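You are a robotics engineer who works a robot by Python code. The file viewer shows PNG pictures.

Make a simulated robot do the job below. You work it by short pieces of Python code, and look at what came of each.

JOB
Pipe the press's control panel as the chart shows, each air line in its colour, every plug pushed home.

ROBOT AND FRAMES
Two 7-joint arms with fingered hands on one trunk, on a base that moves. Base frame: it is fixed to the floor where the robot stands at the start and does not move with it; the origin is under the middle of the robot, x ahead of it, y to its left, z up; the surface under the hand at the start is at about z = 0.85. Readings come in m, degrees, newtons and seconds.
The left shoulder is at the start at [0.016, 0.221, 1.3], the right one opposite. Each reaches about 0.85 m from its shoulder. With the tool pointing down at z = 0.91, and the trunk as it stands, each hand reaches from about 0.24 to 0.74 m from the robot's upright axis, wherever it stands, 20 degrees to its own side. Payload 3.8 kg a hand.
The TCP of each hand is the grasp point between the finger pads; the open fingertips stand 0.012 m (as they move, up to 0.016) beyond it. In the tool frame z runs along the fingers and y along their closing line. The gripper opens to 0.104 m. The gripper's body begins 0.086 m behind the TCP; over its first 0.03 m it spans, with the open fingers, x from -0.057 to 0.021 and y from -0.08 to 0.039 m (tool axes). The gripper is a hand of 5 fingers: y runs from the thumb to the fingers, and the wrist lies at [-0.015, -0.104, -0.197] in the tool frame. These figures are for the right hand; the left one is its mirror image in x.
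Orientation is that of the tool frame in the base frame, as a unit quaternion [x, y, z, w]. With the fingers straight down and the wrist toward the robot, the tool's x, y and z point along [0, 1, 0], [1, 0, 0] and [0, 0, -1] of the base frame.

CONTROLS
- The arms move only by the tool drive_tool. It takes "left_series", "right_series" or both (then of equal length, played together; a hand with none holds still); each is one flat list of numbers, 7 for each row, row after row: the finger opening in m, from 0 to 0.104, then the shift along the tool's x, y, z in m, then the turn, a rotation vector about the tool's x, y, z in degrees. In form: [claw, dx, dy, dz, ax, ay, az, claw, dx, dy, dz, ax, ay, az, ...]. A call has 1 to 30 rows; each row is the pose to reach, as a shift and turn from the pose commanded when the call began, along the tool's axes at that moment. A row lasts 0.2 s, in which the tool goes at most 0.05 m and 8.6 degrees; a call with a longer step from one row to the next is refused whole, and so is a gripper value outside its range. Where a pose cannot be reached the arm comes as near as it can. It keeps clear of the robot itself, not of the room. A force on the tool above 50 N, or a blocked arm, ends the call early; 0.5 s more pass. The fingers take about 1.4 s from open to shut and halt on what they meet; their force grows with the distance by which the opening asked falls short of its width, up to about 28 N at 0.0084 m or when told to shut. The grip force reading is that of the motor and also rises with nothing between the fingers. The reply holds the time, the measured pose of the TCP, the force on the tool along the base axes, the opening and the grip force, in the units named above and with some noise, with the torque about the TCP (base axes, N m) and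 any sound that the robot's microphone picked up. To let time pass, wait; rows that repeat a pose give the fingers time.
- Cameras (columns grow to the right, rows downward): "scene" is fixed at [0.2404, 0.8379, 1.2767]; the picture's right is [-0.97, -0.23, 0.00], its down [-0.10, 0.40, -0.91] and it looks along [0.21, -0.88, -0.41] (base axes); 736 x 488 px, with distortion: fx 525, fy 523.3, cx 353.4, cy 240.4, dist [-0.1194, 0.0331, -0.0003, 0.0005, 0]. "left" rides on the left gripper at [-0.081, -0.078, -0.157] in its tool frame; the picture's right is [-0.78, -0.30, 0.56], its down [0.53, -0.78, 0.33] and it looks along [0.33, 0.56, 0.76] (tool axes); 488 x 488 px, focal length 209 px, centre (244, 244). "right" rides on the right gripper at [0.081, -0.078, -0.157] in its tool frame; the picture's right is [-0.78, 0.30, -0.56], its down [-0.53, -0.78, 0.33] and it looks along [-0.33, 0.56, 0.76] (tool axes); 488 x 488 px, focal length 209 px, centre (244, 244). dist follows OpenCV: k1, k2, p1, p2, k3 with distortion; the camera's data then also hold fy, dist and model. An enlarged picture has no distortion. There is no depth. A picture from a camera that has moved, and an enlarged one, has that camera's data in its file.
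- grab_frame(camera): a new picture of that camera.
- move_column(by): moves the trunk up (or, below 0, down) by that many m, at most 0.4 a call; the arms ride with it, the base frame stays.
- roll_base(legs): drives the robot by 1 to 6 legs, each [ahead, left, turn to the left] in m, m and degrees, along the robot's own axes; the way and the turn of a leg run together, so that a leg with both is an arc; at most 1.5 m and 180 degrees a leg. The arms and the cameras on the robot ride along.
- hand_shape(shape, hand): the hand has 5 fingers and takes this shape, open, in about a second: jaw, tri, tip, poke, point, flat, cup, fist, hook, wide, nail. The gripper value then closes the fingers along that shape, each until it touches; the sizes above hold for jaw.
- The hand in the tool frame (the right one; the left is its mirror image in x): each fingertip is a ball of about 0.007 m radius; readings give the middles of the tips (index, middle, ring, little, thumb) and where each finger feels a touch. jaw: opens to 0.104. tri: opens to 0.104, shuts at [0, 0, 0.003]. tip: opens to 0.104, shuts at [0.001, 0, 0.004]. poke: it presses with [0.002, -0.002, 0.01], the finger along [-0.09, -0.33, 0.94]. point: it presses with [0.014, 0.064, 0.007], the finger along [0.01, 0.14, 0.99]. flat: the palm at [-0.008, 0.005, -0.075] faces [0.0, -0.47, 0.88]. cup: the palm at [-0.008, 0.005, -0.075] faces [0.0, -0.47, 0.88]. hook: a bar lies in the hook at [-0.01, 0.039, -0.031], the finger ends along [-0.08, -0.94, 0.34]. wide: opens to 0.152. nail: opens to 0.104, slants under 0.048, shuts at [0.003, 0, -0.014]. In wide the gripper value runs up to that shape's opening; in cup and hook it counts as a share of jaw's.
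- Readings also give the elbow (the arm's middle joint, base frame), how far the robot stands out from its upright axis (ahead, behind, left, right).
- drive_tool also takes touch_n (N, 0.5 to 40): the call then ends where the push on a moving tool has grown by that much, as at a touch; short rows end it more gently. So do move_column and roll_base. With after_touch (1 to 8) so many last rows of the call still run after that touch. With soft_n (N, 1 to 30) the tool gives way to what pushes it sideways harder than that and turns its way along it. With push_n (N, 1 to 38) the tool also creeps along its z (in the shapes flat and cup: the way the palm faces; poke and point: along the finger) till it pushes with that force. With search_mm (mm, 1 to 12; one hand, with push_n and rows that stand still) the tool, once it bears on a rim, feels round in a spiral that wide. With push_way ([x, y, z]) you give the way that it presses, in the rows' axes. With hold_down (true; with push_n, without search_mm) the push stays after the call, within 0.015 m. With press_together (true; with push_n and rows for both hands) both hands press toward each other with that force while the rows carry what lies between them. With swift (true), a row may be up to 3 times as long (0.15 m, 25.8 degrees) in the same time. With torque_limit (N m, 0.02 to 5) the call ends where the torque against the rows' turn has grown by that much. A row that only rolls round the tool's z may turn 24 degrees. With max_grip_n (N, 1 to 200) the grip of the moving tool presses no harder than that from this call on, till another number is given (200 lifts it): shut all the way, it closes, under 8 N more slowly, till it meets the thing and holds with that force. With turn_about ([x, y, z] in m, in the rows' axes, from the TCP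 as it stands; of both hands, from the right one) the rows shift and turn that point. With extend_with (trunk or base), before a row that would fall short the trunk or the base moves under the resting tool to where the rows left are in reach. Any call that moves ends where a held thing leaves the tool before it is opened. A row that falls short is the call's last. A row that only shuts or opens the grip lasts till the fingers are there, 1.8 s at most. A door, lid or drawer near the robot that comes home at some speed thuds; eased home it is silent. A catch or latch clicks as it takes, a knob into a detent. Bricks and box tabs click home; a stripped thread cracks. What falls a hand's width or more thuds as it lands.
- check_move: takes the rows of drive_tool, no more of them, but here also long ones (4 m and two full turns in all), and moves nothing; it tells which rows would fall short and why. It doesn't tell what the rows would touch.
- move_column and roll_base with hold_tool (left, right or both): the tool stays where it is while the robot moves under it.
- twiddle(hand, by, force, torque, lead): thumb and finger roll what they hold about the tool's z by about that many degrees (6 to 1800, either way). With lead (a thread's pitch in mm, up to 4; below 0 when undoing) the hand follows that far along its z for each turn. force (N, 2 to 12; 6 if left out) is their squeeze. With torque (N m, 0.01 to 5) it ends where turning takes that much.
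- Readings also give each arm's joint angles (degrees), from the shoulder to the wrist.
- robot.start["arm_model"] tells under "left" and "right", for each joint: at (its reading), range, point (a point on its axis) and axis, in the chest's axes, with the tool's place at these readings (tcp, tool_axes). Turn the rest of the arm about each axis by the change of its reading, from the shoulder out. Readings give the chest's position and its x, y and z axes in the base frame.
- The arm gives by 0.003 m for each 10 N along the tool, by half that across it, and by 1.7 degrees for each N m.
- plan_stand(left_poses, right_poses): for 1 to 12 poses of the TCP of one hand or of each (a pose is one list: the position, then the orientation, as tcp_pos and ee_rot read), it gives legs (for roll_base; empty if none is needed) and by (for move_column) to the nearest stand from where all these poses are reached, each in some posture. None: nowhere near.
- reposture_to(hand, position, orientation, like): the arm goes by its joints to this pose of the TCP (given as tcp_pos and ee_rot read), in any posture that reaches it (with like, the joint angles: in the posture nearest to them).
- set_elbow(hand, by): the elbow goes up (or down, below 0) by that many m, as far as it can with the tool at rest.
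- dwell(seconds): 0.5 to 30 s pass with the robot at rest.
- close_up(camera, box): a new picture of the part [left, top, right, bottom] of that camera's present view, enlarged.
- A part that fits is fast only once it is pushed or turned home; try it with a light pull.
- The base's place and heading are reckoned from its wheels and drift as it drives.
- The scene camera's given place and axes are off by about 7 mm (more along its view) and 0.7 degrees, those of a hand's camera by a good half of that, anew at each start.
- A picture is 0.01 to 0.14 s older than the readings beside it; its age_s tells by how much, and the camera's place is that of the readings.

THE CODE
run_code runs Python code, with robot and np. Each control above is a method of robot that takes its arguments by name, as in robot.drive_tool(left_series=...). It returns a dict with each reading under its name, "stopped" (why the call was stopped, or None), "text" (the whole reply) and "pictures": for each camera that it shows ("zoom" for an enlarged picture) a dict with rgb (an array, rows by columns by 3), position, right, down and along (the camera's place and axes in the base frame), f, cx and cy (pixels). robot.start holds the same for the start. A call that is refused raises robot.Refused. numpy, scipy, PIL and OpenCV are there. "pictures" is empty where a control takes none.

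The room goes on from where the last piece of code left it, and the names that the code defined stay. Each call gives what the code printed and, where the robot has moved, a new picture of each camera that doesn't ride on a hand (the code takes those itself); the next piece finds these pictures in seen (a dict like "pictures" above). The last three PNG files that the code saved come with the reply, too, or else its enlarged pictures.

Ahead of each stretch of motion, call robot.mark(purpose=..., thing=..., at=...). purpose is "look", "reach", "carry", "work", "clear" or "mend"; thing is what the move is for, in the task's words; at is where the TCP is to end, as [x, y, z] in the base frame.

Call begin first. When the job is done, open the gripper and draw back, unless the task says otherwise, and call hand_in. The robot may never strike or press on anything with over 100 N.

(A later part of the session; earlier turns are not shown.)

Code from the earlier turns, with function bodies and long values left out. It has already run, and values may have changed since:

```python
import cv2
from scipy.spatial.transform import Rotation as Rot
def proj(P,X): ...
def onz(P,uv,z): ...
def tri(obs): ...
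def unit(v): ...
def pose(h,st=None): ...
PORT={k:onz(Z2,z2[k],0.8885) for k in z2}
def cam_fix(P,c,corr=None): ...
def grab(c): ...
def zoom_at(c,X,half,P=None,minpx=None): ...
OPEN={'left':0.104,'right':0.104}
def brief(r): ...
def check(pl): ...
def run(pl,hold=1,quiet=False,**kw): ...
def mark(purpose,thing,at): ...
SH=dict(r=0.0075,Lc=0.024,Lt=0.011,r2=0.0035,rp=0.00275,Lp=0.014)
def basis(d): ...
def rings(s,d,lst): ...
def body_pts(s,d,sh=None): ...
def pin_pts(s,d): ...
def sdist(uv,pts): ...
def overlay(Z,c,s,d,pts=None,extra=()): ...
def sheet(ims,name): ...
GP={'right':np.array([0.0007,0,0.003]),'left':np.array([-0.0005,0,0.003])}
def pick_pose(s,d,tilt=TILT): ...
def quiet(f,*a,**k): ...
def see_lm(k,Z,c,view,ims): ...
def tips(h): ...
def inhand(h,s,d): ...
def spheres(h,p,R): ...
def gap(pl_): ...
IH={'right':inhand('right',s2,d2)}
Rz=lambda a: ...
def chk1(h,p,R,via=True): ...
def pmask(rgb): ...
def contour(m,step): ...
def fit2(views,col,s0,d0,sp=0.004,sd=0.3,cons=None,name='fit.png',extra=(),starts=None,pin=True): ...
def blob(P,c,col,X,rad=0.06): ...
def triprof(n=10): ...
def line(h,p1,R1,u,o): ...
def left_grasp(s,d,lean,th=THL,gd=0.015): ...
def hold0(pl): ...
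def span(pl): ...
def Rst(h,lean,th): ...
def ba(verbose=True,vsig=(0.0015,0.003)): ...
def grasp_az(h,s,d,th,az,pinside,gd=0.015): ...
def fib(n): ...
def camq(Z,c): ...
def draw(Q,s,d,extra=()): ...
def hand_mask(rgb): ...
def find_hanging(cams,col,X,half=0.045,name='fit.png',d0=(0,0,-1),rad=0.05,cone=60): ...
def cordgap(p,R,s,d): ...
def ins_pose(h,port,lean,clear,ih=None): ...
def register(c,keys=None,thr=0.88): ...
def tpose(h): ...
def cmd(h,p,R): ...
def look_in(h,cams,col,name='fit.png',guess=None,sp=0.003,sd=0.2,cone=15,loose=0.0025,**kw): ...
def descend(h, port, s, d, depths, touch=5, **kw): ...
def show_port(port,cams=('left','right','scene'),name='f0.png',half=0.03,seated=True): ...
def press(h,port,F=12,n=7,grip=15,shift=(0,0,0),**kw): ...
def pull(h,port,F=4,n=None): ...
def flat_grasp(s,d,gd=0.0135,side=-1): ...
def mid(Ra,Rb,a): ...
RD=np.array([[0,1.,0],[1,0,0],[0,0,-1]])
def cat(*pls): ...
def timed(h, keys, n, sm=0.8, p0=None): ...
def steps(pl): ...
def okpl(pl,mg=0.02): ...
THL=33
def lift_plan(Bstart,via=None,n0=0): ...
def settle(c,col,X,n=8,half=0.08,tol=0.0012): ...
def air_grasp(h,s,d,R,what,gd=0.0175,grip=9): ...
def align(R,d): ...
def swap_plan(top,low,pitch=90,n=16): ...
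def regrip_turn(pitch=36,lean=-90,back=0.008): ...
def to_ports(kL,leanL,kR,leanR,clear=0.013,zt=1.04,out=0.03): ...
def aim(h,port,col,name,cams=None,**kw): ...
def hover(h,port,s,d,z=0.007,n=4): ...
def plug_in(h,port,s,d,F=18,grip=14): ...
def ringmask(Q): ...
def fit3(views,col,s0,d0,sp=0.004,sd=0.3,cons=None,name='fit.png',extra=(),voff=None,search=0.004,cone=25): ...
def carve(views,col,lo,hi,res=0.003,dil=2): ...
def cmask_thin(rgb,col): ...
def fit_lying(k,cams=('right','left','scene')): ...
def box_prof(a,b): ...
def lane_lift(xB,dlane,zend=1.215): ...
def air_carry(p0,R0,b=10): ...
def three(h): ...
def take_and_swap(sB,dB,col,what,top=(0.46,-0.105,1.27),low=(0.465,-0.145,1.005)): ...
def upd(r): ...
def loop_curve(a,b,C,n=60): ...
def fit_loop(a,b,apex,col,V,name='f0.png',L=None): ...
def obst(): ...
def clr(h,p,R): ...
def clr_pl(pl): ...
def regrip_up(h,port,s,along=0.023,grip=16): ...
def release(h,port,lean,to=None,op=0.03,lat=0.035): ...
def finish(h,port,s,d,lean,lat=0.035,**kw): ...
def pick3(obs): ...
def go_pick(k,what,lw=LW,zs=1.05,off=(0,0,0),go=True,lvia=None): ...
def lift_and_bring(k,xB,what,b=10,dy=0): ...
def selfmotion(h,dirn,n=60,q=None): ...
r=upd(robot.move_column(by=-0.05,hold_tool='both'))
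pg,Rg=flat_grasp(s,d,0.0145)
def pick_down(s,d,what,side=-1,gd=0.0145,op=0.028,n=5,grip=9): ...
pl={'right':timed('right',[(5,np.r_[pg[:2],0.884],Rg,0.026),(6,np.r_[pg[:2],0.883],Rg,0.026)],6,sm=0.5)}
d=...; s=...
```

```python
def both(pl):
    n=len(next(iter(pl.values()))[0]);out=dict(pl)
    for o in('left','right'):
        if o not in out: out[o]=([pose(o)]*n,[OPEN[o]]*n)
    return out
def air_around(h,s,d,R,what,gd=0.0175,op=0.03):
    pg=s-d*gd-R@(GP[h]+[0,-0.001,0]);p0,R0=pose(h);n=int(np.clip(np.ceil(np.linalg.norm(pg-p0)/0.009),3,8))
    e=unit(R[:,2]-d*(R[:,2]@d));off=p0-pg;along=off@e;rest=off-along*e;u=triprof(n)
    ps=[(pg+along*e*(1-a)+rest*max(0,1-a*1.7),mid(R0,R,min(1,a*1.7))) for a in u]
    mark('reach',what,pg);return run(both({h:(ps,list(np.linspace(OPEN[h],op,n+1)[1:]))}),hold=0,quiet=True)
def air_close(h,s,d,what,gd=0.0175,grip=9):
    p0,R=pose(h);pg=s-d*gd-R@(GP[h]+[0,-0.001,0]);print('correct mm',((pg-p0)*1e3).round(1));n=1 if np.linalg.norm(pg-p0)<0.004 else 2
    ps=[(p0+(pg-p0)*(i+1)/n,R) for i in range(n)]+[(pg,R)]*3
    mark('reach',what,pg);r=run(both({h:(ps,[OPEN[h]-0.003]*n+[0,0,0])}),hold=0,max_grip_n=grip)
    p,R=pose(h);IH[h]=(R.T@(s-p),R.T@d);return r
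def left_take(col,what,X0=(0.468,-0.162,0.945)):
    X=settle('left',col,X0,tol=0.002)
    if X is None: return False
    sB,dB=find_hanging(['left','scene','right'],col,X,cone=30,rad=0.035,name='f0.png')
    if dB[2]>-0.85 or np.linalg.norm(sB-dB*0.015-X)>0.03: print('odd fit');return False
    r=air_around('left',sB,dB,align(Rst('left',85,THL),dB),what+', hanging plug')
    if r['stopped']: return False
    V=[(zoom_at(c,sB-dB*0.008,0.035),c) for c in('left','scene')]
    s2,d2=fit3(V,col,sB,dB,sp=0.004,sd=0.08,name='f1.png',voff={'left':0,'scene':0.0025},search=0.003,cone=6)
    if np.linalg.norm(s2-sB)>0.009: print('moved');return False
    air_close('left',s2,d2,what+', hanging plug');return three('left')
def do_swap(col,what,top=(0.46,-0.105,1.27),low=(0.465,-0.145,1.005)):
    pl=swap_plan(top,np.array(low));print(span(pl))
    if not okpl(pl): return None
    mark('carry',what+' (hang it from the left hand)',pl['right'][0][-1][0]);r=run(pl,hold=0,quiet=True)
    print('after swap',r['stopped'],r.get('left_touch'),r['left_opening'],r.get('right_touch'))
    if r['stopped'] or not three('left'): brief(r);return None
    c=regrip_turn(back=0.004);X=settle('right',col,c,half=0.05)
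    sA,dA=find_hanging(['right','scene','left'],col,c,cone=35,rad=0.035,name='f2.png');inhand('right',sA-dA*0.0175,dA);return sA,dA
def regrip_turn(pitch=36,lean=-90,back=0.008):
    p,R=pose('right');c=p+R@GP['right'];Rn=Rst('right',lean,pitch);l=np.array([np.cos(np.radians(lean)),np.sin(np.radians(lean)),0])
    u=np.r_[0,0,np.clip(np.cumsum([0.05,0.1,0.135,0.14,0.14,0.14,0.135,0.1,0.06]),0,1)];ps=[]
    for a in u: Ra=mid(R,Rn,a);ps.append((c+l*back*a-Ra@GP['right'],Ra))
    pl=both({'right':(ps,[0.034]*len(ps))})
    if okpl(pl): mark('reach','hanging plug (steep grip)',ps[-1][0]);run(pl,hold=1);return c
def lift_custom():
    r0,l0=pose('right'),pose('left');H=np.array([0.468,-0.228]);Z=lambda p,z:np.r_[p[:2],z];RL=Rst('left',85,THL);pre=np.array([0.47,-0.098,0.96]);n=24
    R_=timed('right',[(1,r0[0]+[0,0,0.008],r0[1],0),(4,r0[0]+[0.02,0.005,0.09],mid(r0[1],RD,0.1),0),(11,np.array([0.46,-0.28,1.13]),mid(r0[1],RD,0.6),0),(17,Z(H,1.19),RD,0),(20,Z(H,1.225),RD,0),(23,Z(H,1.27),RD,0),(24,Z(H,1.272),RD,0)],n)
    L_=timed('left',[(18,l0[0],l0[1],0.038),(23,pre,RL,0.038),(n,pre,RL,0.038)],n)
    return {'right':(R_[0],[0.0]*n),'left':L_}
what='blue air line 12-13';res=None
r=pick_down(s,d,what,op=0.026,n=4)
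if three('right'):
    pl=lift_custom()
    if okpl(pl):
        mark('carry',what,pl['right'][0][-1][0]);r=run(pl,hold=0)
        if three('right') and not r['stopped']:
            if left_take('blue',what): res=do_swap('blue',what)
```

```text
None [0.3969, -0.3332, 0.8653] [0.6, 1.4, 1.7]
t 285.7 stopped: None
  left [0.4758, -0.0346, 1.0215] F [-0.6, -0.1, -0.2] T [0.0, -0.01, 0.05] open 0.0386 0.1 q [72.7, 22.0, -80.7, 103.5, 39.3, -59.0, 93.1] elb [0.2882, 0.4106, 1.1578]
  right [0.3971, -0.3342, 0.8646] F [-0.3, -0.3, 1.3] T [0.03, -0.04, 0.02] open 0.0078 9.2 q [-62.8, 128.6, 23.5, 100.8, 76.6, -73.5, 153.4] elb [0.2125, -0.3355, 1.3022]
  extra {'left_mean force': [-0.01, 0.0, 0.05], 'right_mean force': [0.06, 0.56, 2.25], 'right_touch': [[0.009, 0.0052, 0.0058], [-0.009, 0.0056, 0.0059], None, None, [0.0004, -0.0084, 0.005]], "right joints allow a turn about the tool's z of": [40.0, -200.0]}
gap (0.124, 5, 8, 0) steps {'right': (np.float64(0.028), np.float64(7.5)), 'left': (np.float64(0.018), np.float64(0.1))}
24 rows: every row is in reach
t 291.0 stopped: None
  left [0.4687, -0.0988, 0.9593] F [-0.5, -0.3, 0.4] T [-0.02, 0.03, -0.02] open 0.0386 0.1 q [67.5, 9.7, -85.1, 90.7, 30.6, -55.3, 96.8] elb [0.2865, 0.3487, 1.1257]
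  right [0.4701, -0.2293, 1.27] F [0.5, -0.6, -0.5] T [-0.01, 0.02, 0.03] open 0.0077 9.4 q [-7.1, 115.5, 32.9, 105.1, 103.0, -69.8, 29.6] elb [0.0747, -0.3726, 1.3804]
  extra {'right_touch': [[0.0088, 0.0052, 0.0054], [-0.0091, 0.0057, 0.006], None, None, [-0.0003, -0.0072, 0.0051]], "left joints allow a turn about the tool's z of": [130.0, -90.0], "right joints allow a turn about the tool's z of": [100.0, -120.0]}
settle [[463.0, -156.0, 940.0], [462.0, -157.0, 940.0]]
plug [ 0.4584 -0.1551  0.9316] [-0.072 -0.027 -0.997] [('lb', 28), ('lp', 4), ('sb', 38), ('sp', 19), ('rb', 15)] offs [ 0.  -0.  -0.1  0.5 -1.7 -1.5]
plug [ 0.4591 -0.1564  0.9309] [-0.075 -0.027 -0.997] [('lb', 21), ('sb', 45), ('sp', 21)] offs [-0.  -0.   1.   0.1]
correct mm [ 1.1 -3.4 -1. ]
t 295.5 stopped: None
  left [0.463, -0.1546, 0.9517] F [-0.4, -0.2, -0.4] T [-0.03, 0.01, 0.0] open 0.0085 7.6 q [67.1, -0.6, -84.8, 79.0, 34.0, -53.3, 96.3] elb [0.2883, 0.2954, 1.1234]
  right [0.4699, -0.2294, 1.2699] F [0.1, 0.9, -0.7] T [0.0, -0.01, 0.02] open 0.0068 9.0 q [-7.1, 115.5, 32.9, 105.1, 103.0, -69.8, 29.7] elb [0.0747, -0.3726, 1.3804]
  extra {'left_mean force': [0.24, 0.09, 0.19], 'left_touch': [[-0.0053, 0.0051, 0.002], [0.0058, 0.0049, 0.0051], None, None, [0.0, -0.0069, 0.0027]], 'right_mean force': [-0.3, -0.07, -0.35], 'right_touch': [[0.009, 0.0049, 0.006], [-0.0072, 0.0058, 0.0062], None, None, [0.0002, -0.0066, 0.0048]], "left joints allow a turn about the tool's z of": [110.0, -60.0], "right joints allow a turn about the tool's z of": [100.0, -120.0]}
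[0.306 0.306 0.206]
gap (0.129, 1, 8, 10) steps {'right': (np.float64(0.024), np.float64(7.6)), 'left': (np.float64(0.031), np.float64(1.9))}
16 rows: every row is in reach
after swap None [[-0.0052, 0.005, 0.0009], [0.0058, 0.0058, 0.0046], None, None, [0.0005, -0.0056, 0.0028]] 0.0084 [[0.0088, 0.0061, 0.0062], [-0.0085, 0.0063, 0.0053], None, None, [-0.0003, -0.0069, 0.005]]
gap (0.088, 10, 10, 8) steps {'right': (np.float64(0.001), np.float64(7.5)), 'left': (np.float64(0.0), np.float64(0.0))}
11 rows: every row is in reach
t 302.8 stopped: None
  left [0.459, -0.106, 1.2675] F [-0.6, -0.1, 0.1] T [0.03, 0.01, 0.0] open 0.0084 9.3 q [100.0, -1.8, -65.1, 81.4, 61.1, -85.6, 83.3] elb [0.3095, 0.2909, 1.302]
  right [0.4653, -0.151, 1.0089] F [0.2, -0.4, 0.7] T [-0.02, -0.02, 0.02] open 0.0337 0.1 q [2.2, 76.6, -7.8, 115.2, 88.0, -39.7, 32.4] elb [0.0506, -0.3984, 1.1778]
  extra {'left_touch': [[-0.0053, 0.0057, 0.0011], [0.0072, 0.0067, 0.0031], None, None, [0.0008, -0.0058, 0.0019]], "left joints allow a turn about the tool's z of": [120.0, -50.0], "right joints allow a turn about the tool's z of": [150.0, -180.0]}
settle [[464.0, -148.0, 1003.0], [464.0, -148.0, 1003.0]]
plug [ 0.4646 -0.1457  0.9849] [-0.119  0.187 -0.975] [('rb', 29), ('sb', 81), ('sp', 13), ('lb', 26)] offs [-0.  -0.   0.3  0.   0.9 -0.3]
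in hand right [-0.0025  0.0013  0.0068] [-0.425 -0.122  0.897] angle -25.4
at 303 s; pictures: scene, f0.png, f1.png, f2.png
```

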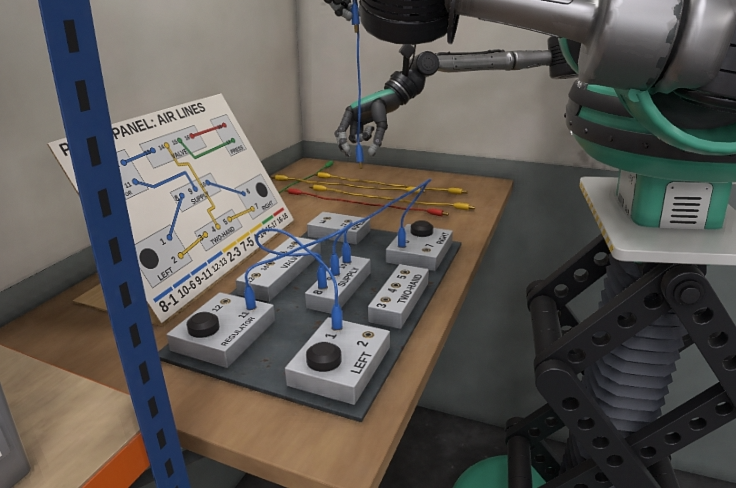

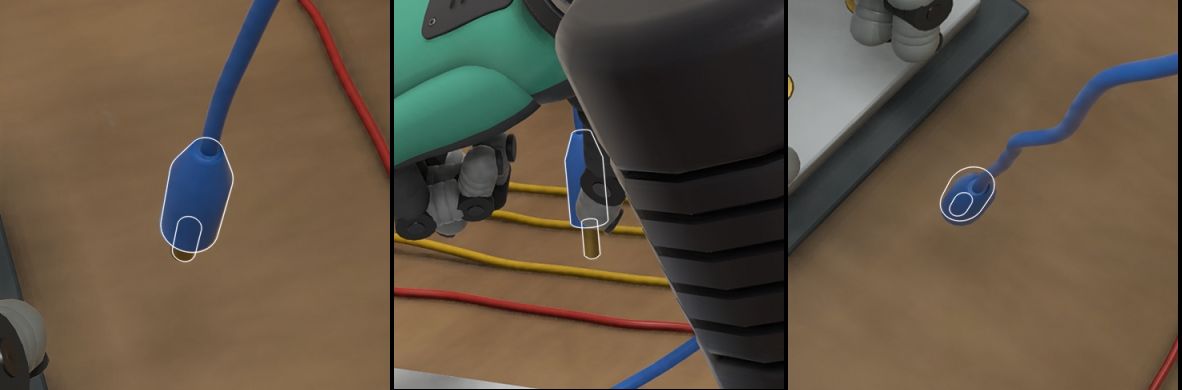

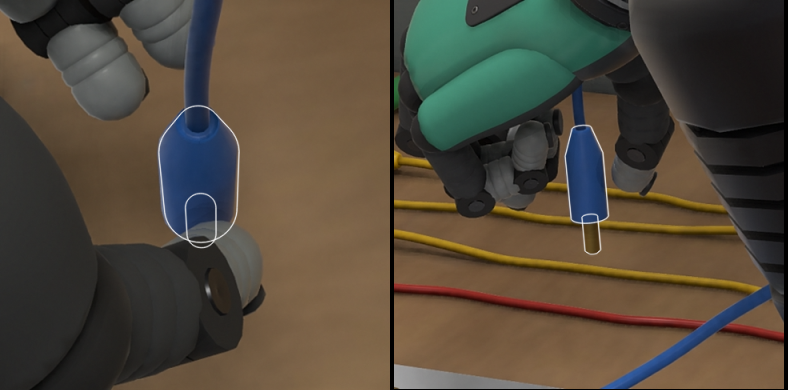

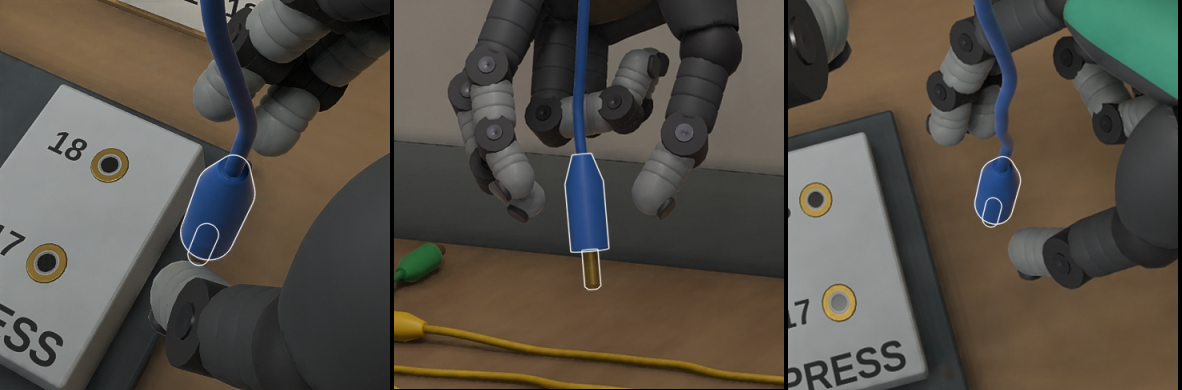

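```python
def right_take(res,what,col):
    sA,dA=res;h='right';R=align(Rst('right',-90,THL),dA);pg=sA-dA*0.018-R@(GP[h]+[0,-0.001,0]);p0,R0=pose(h)
    n=max(2,int(np.ceil(np.degrees(Rot.from_matrix(R0.T@R).magnitude())/6)),int(np.ceil(np.linalg.norm(pg-p0)/0.006)))
    ps=[(p0+(pg-p0)*a,mid(R0,R,a)) for a in triprof(n)];ps+=[ps[-1]]*3
    mark('reach',what+', hanging plug',pg);r=run(both({h:(ps,list(np.linspace(OPEN[h],0.027,n+1)[1:])+[0,0,0])}),hold=0,max_grip_n=9)
    p,R=pose(h);IH[h]=(R.T@(sA-p),R.T@dA)
    look_in('right',['right','scene','left'],col,cone=20,name='f0.png');look_in('left',['left','scene'],col,cone=20,name='f1.png');return three('right') and three('left')
print(right_take(res,what,'blue'))
for lL,lR in[(62,-65),(55,-60),(70,-72)]:
    a=ins_pose('left',12,lL,-0.014);b=ins_pose('right',13,lR,-0.014);print(lL,lR,gap({'left':([a],[0]),'right':([b],[0])}),clr('left',*a),clr('right',*b))
```

```text
t 305.3 stopped: None
  left [0.459, -0.1061, 1.2675] F [-0.2, -0.3, -0.2] T [0.02, 0.01, 0.01] open 0.0093 9.4 q [100.0, -1.8, -65.1, 81.4, 61.1, -85.6, 83.3] elb [0.3095, 0.2909, 1.302]
  right [0.4683, -0.1521, 1.0054] F [0.2, 0.7, 0.5] T [0.0, -0.05, 0.0] open 0.007 9.3 q [8.5, 70.6, -10.7, 107.9, 97.2, -48.4, 27.3] elb [0.0648, -0.3902, 1.1506]
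  extra {'left_mean force': [0.18, -0.03, 0.11], 'left_touch': [[-0.0048, 0.0051, 0.001], [0.0057, 0.0066, 0.0041], None, None, [0.0008, -0.0057, 0.0012]], 'right_mean force': [-0.22, -0.04, 0.21], 'right_touch': [[0.0072, 0.0075, 0.0034], [-0.0057, 0.0071, 0.0089], None, None, [0.001, -0.0049, 0.0025]], "left joints allow a turn about the tool's z of": [120.0, -50.0], "right joints allow a turn about the tool's z of": [180.0, -120.0]}
plug [ 0.4664 -0.1432  0.984 ] [-0.134  0.248 -0.959] [('rb', 14), ('rp', 0), ('sb', 62), ('sp', 17), ('lb', 28)] offs [-0.   0.  -0.3 -0.3  1.6 -1.6]
  in hand right [-0.0084  0.0008  0.0217] [-0.487 -0.012  0.873] angle -29.2 touch along/radial [(np.float64(-23.6), np.float64(7.9)), (np.float64(-12.5), np.float64(7.2)), (np.float64(-21.2), np.float64(6.1))]
plug [ 0.4591 -0.1059  1.2467] [-0.046  0.057 -0.997] [('lb', 20), ('sb', 45), ('sp', 17)] offs [ 0.  -0.  -1.3  1.3]
  in hand left [0.0091 0.0001 0.0187] [ 0.472 -0.05   0.88 ] angle 28.2 touch along/radial [(np.float64(-22.4), np.float64(5.4)), (np.float64(-14.8), np.float64(7.0)), (np.float64(-19.0), np.float64(6.9))]
True
62 -65 (0.063, 0, 10, 10) (0.02, 6, [0.53, 0.259, 0.929]) (0.071, 6, [0.501, 0.2, 0.97])
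55 -60 (0.058, 0, 7, 7) (0.023, 6, [0.53, 0.259, 0.929]) (0.073, 6, [0.501, 0.2, 0.97])
70 -72 (0.063, 0, 10, 10) (0.016, 6, [0.53, 0.259, 0.929]) (0.068, 6, [0.501, 0.2, 0.97])
at 305 s; pictures: scene, f0.png, f1.png
```

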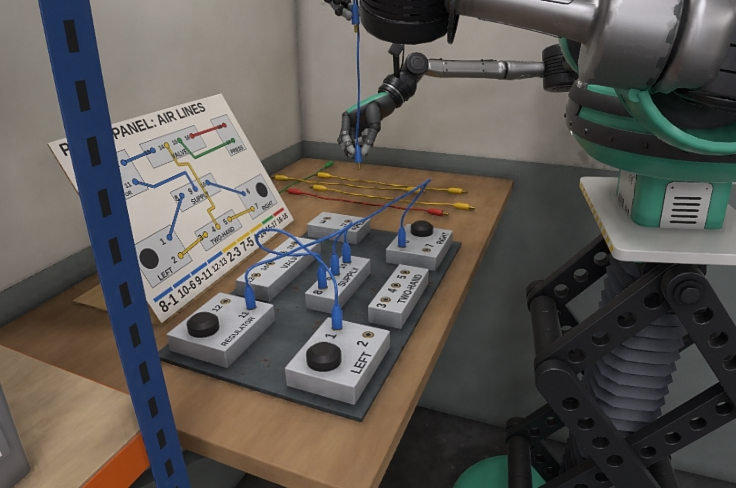

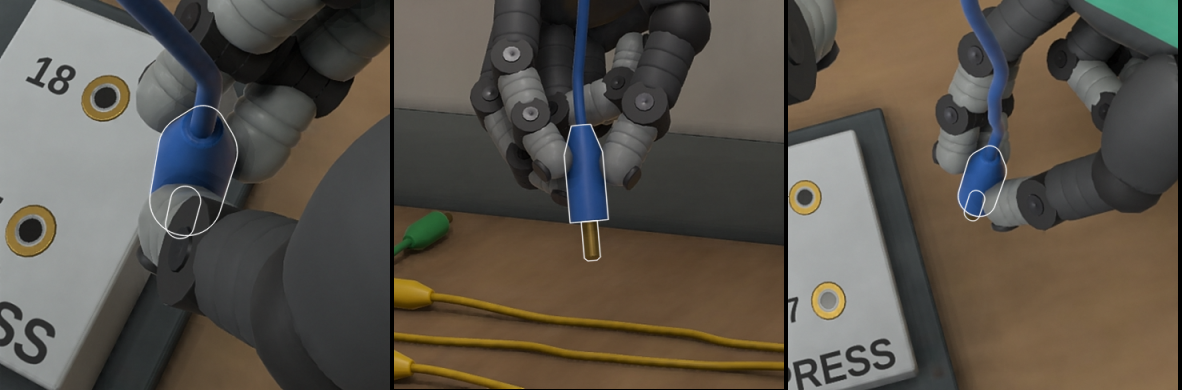

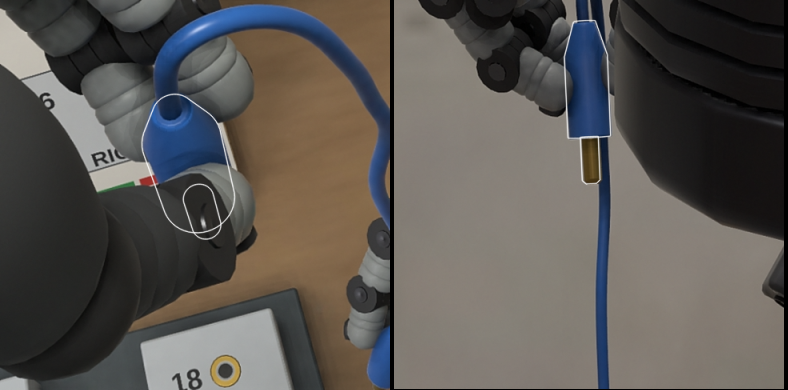

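```python
def predict(h,ang):
    a,b=IH[h];sg=np.sign(b[0]);c=a-b*(a[2]-0.003)/b[2];L=np.linalg.norm(a-c);t=np.radians(ang);b2=unit([sg*np.sin(t),-0.045,np.cos(t)]);IH[h]=(c+b2*L,b2)
def bring(kL,lL,kR,lR,col,what,zt=1.05,aL=18,aR=23,go=True,**kw):
    keep=dict(IH);predict('left',aL);predict('right',aR)
    pl=to_ports(kL,lL,kR,lR,zt=zt,**kw);print(clr_pl(pl))
    if not(okpl(pl) and go): IH.update(keep);return None
    mark('carry',what,pl['right'][0][-1][0]);r=run(pl,hold=2)
    if r['stopped']: return None
    return aim2(kL,kR,col,20)
def aim2(kL,kR,col,cone=12):
    register('left');register('right')
    return aim('left',kL,col,'f0.png',cone=cone),aim('right',kR,col,'f1.png',cone=cone)
print(onz(cam_fix(seen['scene'],'scene'),(160,322),0.852),onz(cam_fix(seen['scene'],'scene'),(296,222),0.852))
out=bring(12,60,13,-63,'blue',what)
```

```text
[0.6728 0.2798 0.852 ] [ 0.6003 -0.1268  0.852 ]
span [0.262 0.262 0.087]
{'right': (0.048, 10, [0.524, 0.212, 0.983], 15), 'left': (0.021, 6, [0.53, 0.257, 0.942], 18)}
gap (0.055, 18, 7, 7) steps {'right': (np.float64(0.033), np.float64(3.2)), 'left': (np.float64(0.034), np.float64(2.4))}
19 rows: every row is in reach
t 309.6 stopped: None
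  left [0.5766, 0.2551, 0.9373] F [-0.7, 0.4, 0.0] T [0.0, -0.04, 0.0] open 0.0086 9.0 q [57.6, 44.2, -59.4, 80.4, 84.3, -50.9, -2.0] elb [0.2208, 0.5139, 1.1294]
  right [0.5577, 0.1694, 0.9372] F [-0.3, -0.3, -0.5] T [-0.03, 0.01, 0.01] open 0.0071 8.4 q [51.6, 17.2, -53.2, 78.8, 54.1, -55.0, 23.2] elb [0.2532, -0.1785, 1.0711]
  extra {'left_mean force': [0.32, 0.33, -0.21], 'left_touch': [[-0.0043, 0.0054, 0.0011], [0.0065, 0.0053, 0.0035], None, None, [0.0014, -0.0058, 0.0038]], 'right_mean force': [0.03, 0.08, -0.27], 'right_touch': [[0.0056, 0.0055, 0.0032], [-0.0048, 0.0069, 0.0088], None, None, [0.0001, -0.0058, 0.0027]], "left joints allow a turn about the tool's z of": [60.0, -140.0], "right joints allow a turn about the tool's z of": [110.0, -60.0]}
left ports [15, 18] max err mm 0.01 tcp true-read mm [ 0.6 -0.6  0.4]
right ports [12, 14, 15, 16] max err mm 0.07 tcp true-read mm [ 0.1 -2.5  1.5]
plug [0.5799 0.2543 0.9148] [ 0.056  0.105 -0.993] [('lb', 23), ('rb', 29), ('rp', 3), ('sb', 39), ('sp', 11)] offs [ 0.  -0.   0.1 -0.  -0.1  0. ]
  in hand left [0.0081 0.0014 0.0215] [ 0.418 -0.047  0.907] angle 24.7 touch along/radial [(np.float64(-23.9), np.float64(3.9)), (np.float64(-17.2), np.float64(6.8)), (np.float64(-18.6), np.float64(8.2))]
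  tip-port mm [ 6.1  3.9 16.1] tilt 6.9
plug [0.56   0.1716 0.9145] [-0.024  0.104 -0.994] [('rb', 17), ('lb', 18), ('sb', 31), ('sp', 6)] offs [-0.   0.  -0.5  0.1 -0.2 -0.1]
  in hand right [-0.0066  0.003   0.0237] [-0.292 -0.02   0.956] angle -17.0 touch along/radial [(np.float64(-23.2), np.float64(6.0)), (np.float64(-14.9), np.float64(4.5)), (np.float64(-21.9), np.float64(9.2))]
  tip-port mm [-2.6  5.3 15.7] tilt 6.1
at 310 s; pictures: scene, f0.png, f1.png
```

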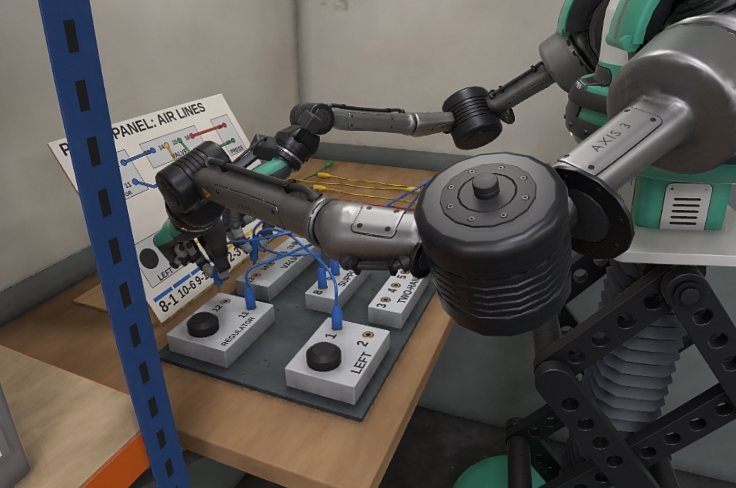

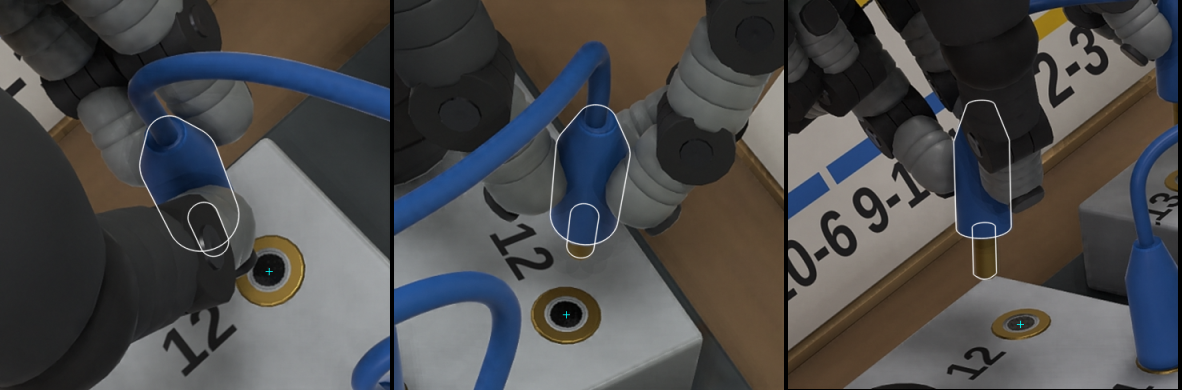

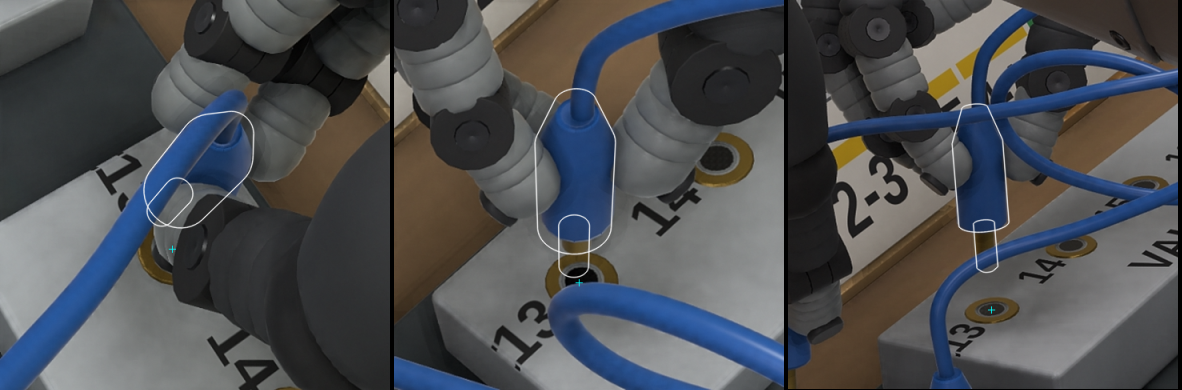

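```python
(sL,dL),(sR,dR)=out
def big3(s,d,cams,half=0.028,name='f0.png',draw_=True,sc=1.0):
    global BV
    BV=[];ims=[]
    for c in cams:
        Z=zoom_at(c,s-d*0.01,half)
        if Z is None: continue
        Q=camq(Z,c);im=np.ascontiguousarray(Z['rgb']).copy();c0=0
        if draw_:
            for X in np.vstack([body_pts(s,d)[::2],pin_pts(s,d)[::3]]):
                uv=proj(Q,X)-.5;cv2.circle(im,(int(round(uv[0])),int(round(uv[1]))),1,(255,255,255),-1)
        if im.shape[1]>520:
            c0=int(np.clip(proj(Q,s)[0]-244,0,im.shape[1]-488));im=im[:,c0:c0+488]
        BV.append((Q,c0));ims.append(im)
    sheet(ims,name)
def px(i,u,v): return (BV[i][0],(u-492*i+BV[i][1],v))
big3(sR,dR,['right','left','scene'],draw_=False); print(SH)
```

```text
{'r': 0.0069, 'Lc': 0.024, 'Lt': 0.01, 'r2': 0.0035, 'rp': 0.0029, 'Lp': 0.014}
at 310 s; pictures: f0.png
```

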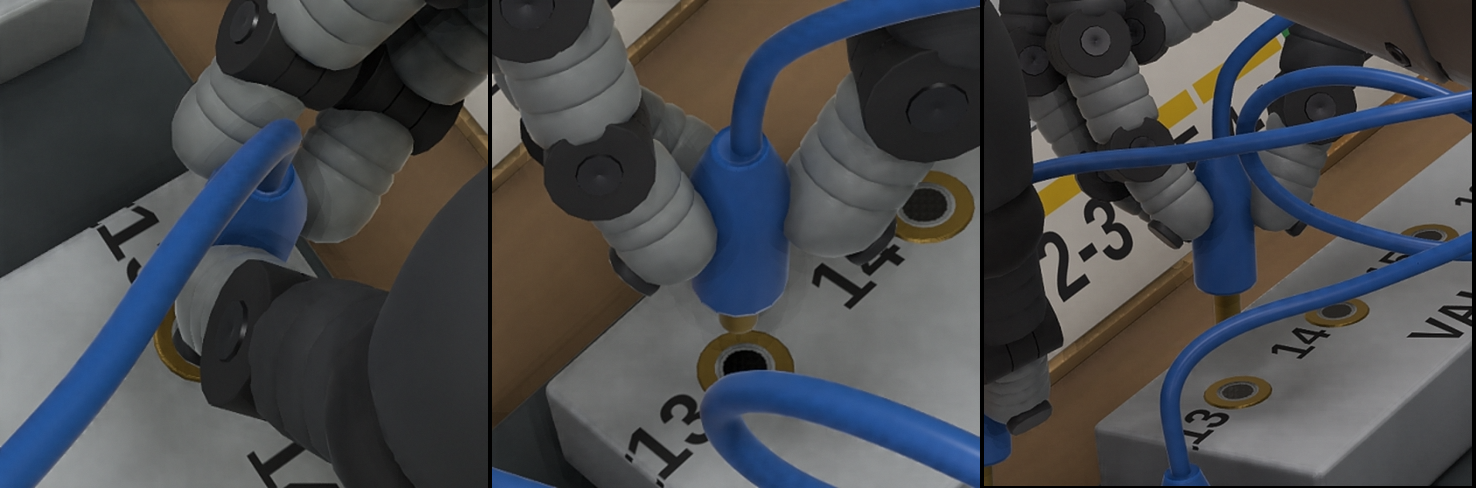

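```python
cap,e=tri([px(0,274,184),px(1,743,147)]);print(cap,e)
sh,e=tri([px(1,738,285),px(2,1225,285)]);print(sh,e,np.linalg.norm(sh-cap),unit(sh-cap))
p,R=tpose('right');d0=unit(sh-cap);s0=cap+d0*0.034
sR,dR=aim('right',13,'blue','f1.png',cone=4,guess=(R.T@(s0-p),R.T@d0),sp=0.001,sd=0.05,search=0.0015)
```

```text
[0.5603 0.1684 0.9457] [3.277005987303759e-05, 3.277005987305901e-05]
[0.5617 0.1695 0.9131] [0.00020680403060281794, 0.00020680403060277313] 0.032591882138076275 [ 0.0451  0.0347 -0.9984]
plug [0.5603 0.1714 0.9141] [-0.019  0.096 -0.995] [('rb', 17), ('lb', 20), ('lp', 0), ('sb', 29), ('sp', 5)] offs [-0.  -0.  -0.3  0.1 -0.1 -0.5]
  in hand right [-0.007   0.0031  0.024 ] [-0.301 -0.02   0.954] angle -17.5 touch along/radial [(np.float64(-23.7), np.float64(6.0)), (np.float64(-15.3), np.float64(4.3)), (np.float64(-22.3), np.float64(9.3))]
  tip-port mm [-2.4  5.1 15.3] tilt 5.6
at 310 s; pictures: f1.png
```

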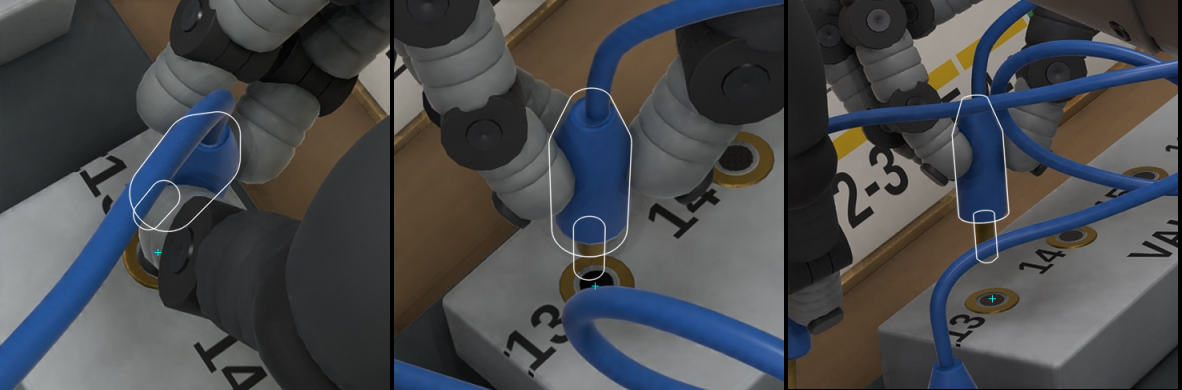

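```python
def fit_cap(h,port,col,s0,d0,cams,cap=None,name='f1.png',cone=5):
    V=[(zoom_at(c,s0-d0*0.008,0.035),c) for c in cams]
    s,d=fit3(V,col,s0,d0,sp=0.002,sd=0.1,search=0.002,cone=cone,name=name,voff={c:0.0003 for c in cams},extra=[PORT[port]],cons=(None if cap is None else lambda s,d:(s-d*0.034-cap)/0.0007))
    p,R=tpose(h);IH[h]=(R.T@(s-p),R.T@d);print(IH[h],'tip-port mm',((s+d*0.014-PORT[port])*1e3).round(1),'tilt %.1f'%np.degrees(np.arccos(-d[2])));return s,d
sR,dR=fit_cap('right',13,'blue',s0,d0,['left','scene'],cap);big3(sR,dR,['right','left','scene'])
```

```text
plug [0.5629 0.1675 0.9128] [ 0.067 -0.037 -0.997] [('lb', 38), ('lp', 0), ('sb', 35), ('sp', 3)] offs [-0.1  0.2 -0.  -0.4]
(array([-0.0118,  0.0035,  0.0234]), array([-0.4466, -0.0042,  0.8947])) tip-port mm [ 1.4 -0.7 14. ] tilt 4.4
at 310 s; pictures: f1.png, f0.png
```

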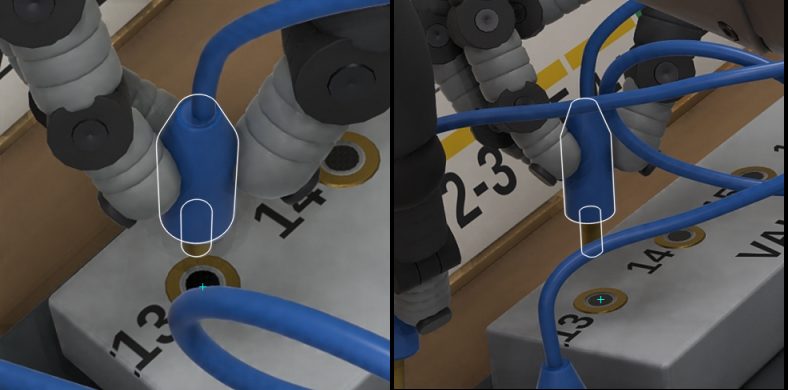

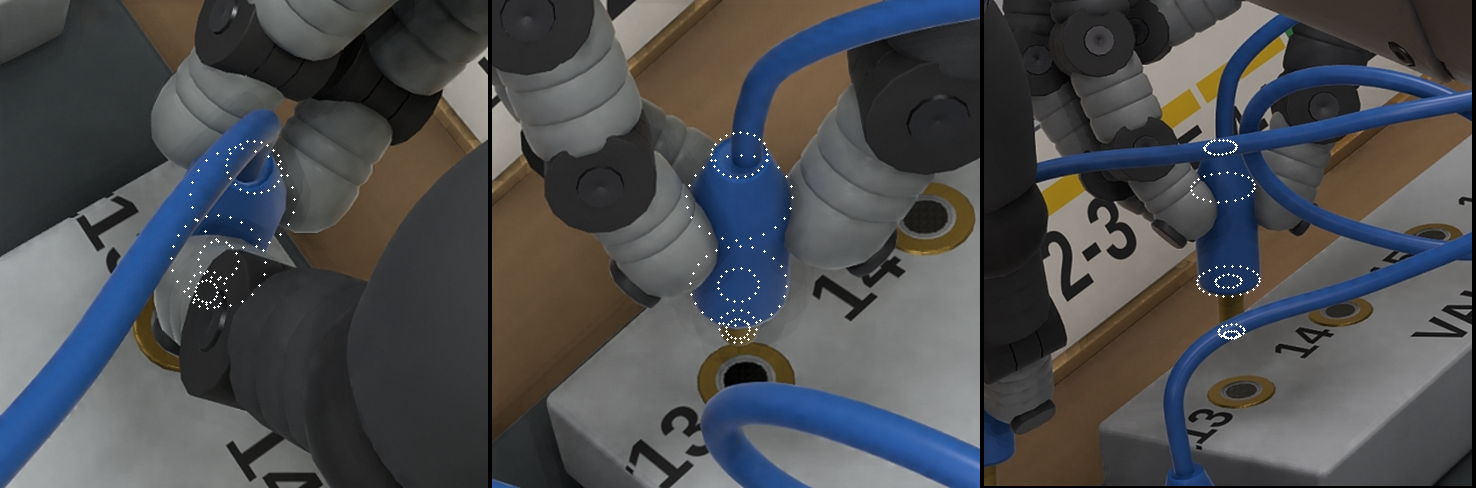

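```python
sR=np.array([0.5624,0.1682,0.9128]);dR=unit([0.052,-0.015,-1]);p,R=tpose('right');IH['right']=(R.T@(sR-p),R.T@dR)
pl={'left':hover('left',12,sL,dL,0.007),'right':hover('right',13,sR,dR,0.007)}
if okpl(pl):
    mark('carry',what,pl['left'][0][-1][0]);r=run(pl,hold=1)
    register('left');register('right')
    sL,dL=aim('left',12,'blue','f0.png',cone=10)
    p,R=tpose('right');a,b=IH['right'];big3(p+R@a,R@b,['right','left','scene'],name='f1.png')
```

```text
gap (0.056, 0, 7, 7) steps {'left': (np.float64(0.004), np.float64(2.6)), 'right': (np.float64(0.003), np.float64(1.2))}
4 rows: every row is in reach
t 310.9 stopped: None
  left [0.5729, 0.2544, 0.9301] F [0.7, 0.4, 0.8] T [-0.05, -0.02, -0.03] open 0.0086 9.5 q [54.8, 43.0, -56.4, 75.9, 92.5, -51.6, -7.8] elb [0.216, 0.508, 1.1181]
  right [0.562, 0.1676, 0.9289] F [-0.1, -0.5, -0.9] T [0.02, 0.01, 0.03] open 0.0071 8.4 q [52.2, 15.8, -52.6, 74.9, 57.2, -55.7, 21.1] elb [0.2578, -0.1678, 1.0772]
  extra {'left_touch': [[-0.0057, 0.0061, 0.0004], [0.0065, 0.006, 0.0037], None, None, [0.0009, -0.0062, 0.003]], 'right_touch': [[0.0055, 0.0063, 0.0035], [-0.005, 0.0066, 0.0091], None, None, [-0.0009, -0.0062, 0.0028]], "left joints allow a turn about the tool's z of": [50.0, -140.0], "right joints allow a turn about the tool's z of": [100.0, -60.0]}
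left ports [15, 16, 17, 18] max err mm 0.11 tcp true-read mm [1.4 0.6 0.6]
right ports [15, 16] max err mm 0.02 tcp true-read mm [ 0.3 -2.6  0.2]
plug [0.5749 0.2516 0.9064] [-0.004 -0.002 -1.   ] [('lb', 21), ('rb', 33), ('rp', 2), ('sb', 30), ('sp', 11)] offs [ 0.  -0.   0.1 -0.3 -0.1  0.2]
  in hand left [0.0079 0.0011 0.0231] [ 0.416 -0.048  0.908] angle 24.6 touch along/radial [(np.float64(-26.5), np.float64(4.7)), (np.float64(-18.5), np.float64(7.9)), (np.float64(-20.8), np.float64(8.6))]
  tip-port mm [ 0.3 -0.2  7.6] tilt 0.3
at 311 s; pictures: scene, f0.png, f1.png
```

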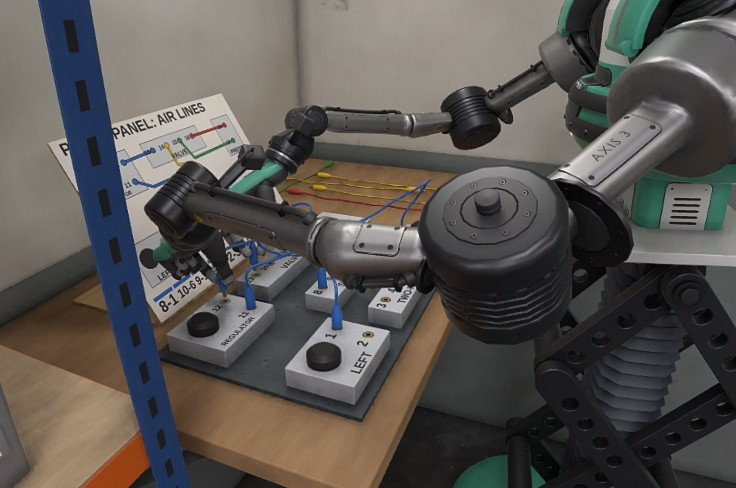

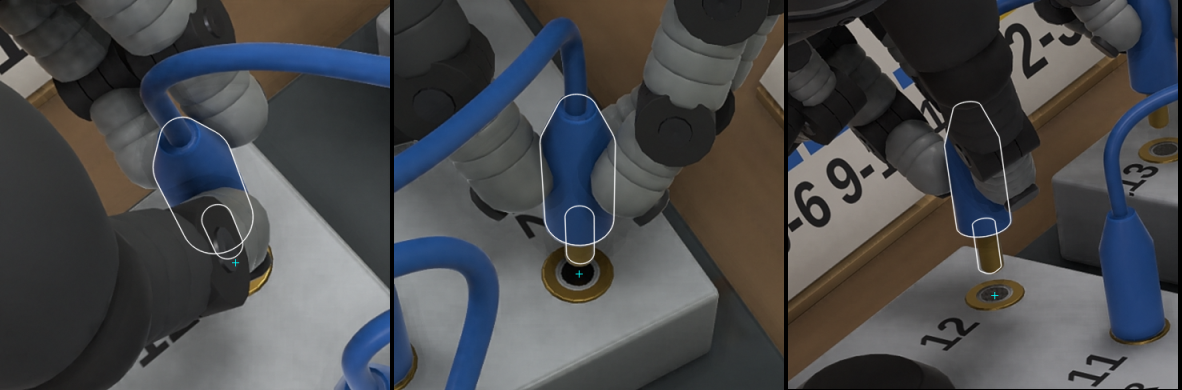

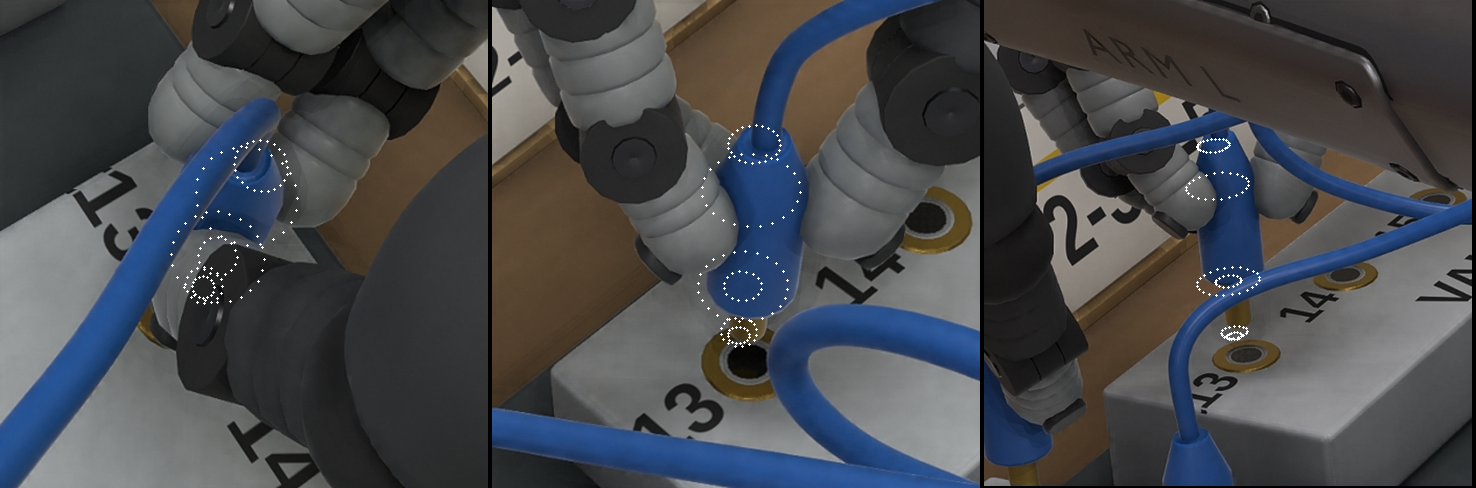

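```python
ok=finish('left',12,sL,dL,60,lat=0.025,F=20,grip=17)
register('left');register('right');show_port(12,name='f0.png')
p,R=tpose('right');a,b=IH['right'];sR,dR=fit_cap('right',13,'blue',p+R@a,R@b,['left','scene'],None,name='f2.png',cone=8);big3(sR,dR,['right','left','scene'],name='f1.png')
```

```text
above seat mm 5.0
   F [0.2, 0.0, 3.2] stop False
   above seat mm -0.9
   F [-1.7, 1.2, 17.9] None [[-0.0046, 0.0059, 0.002], [0.006, 0.0068, 0.0058], None, None, [-0.0021, -0.0045, 0.0017]] 0.0075
NOT DONE 12
left ports [15, 16] max err mm 0.02 tcp true-read mm [ 1.1 -0.2  0.2]
right ports [15, 16] max err mm 0.04 tcp true-read mm [ 1.1 -3.8  0.1]
plug [0.5612 0.1681 0.9029] [-0.062  0.155 -0.986] [('lb', 32), ('lp', 1), ('sb', 19), ('sp', 4)] offs [-0.  -0.1  0.1  0.2]
(array([-0.0088,  0.0021,  0.028 ]), array([-0.2601,  0.0036,  0.9656])) tip-port mm [-2.   2.6  4.3] tilt 9.6
at 315 s; pictures: scene, f0.png, f2.png, f1.png
```

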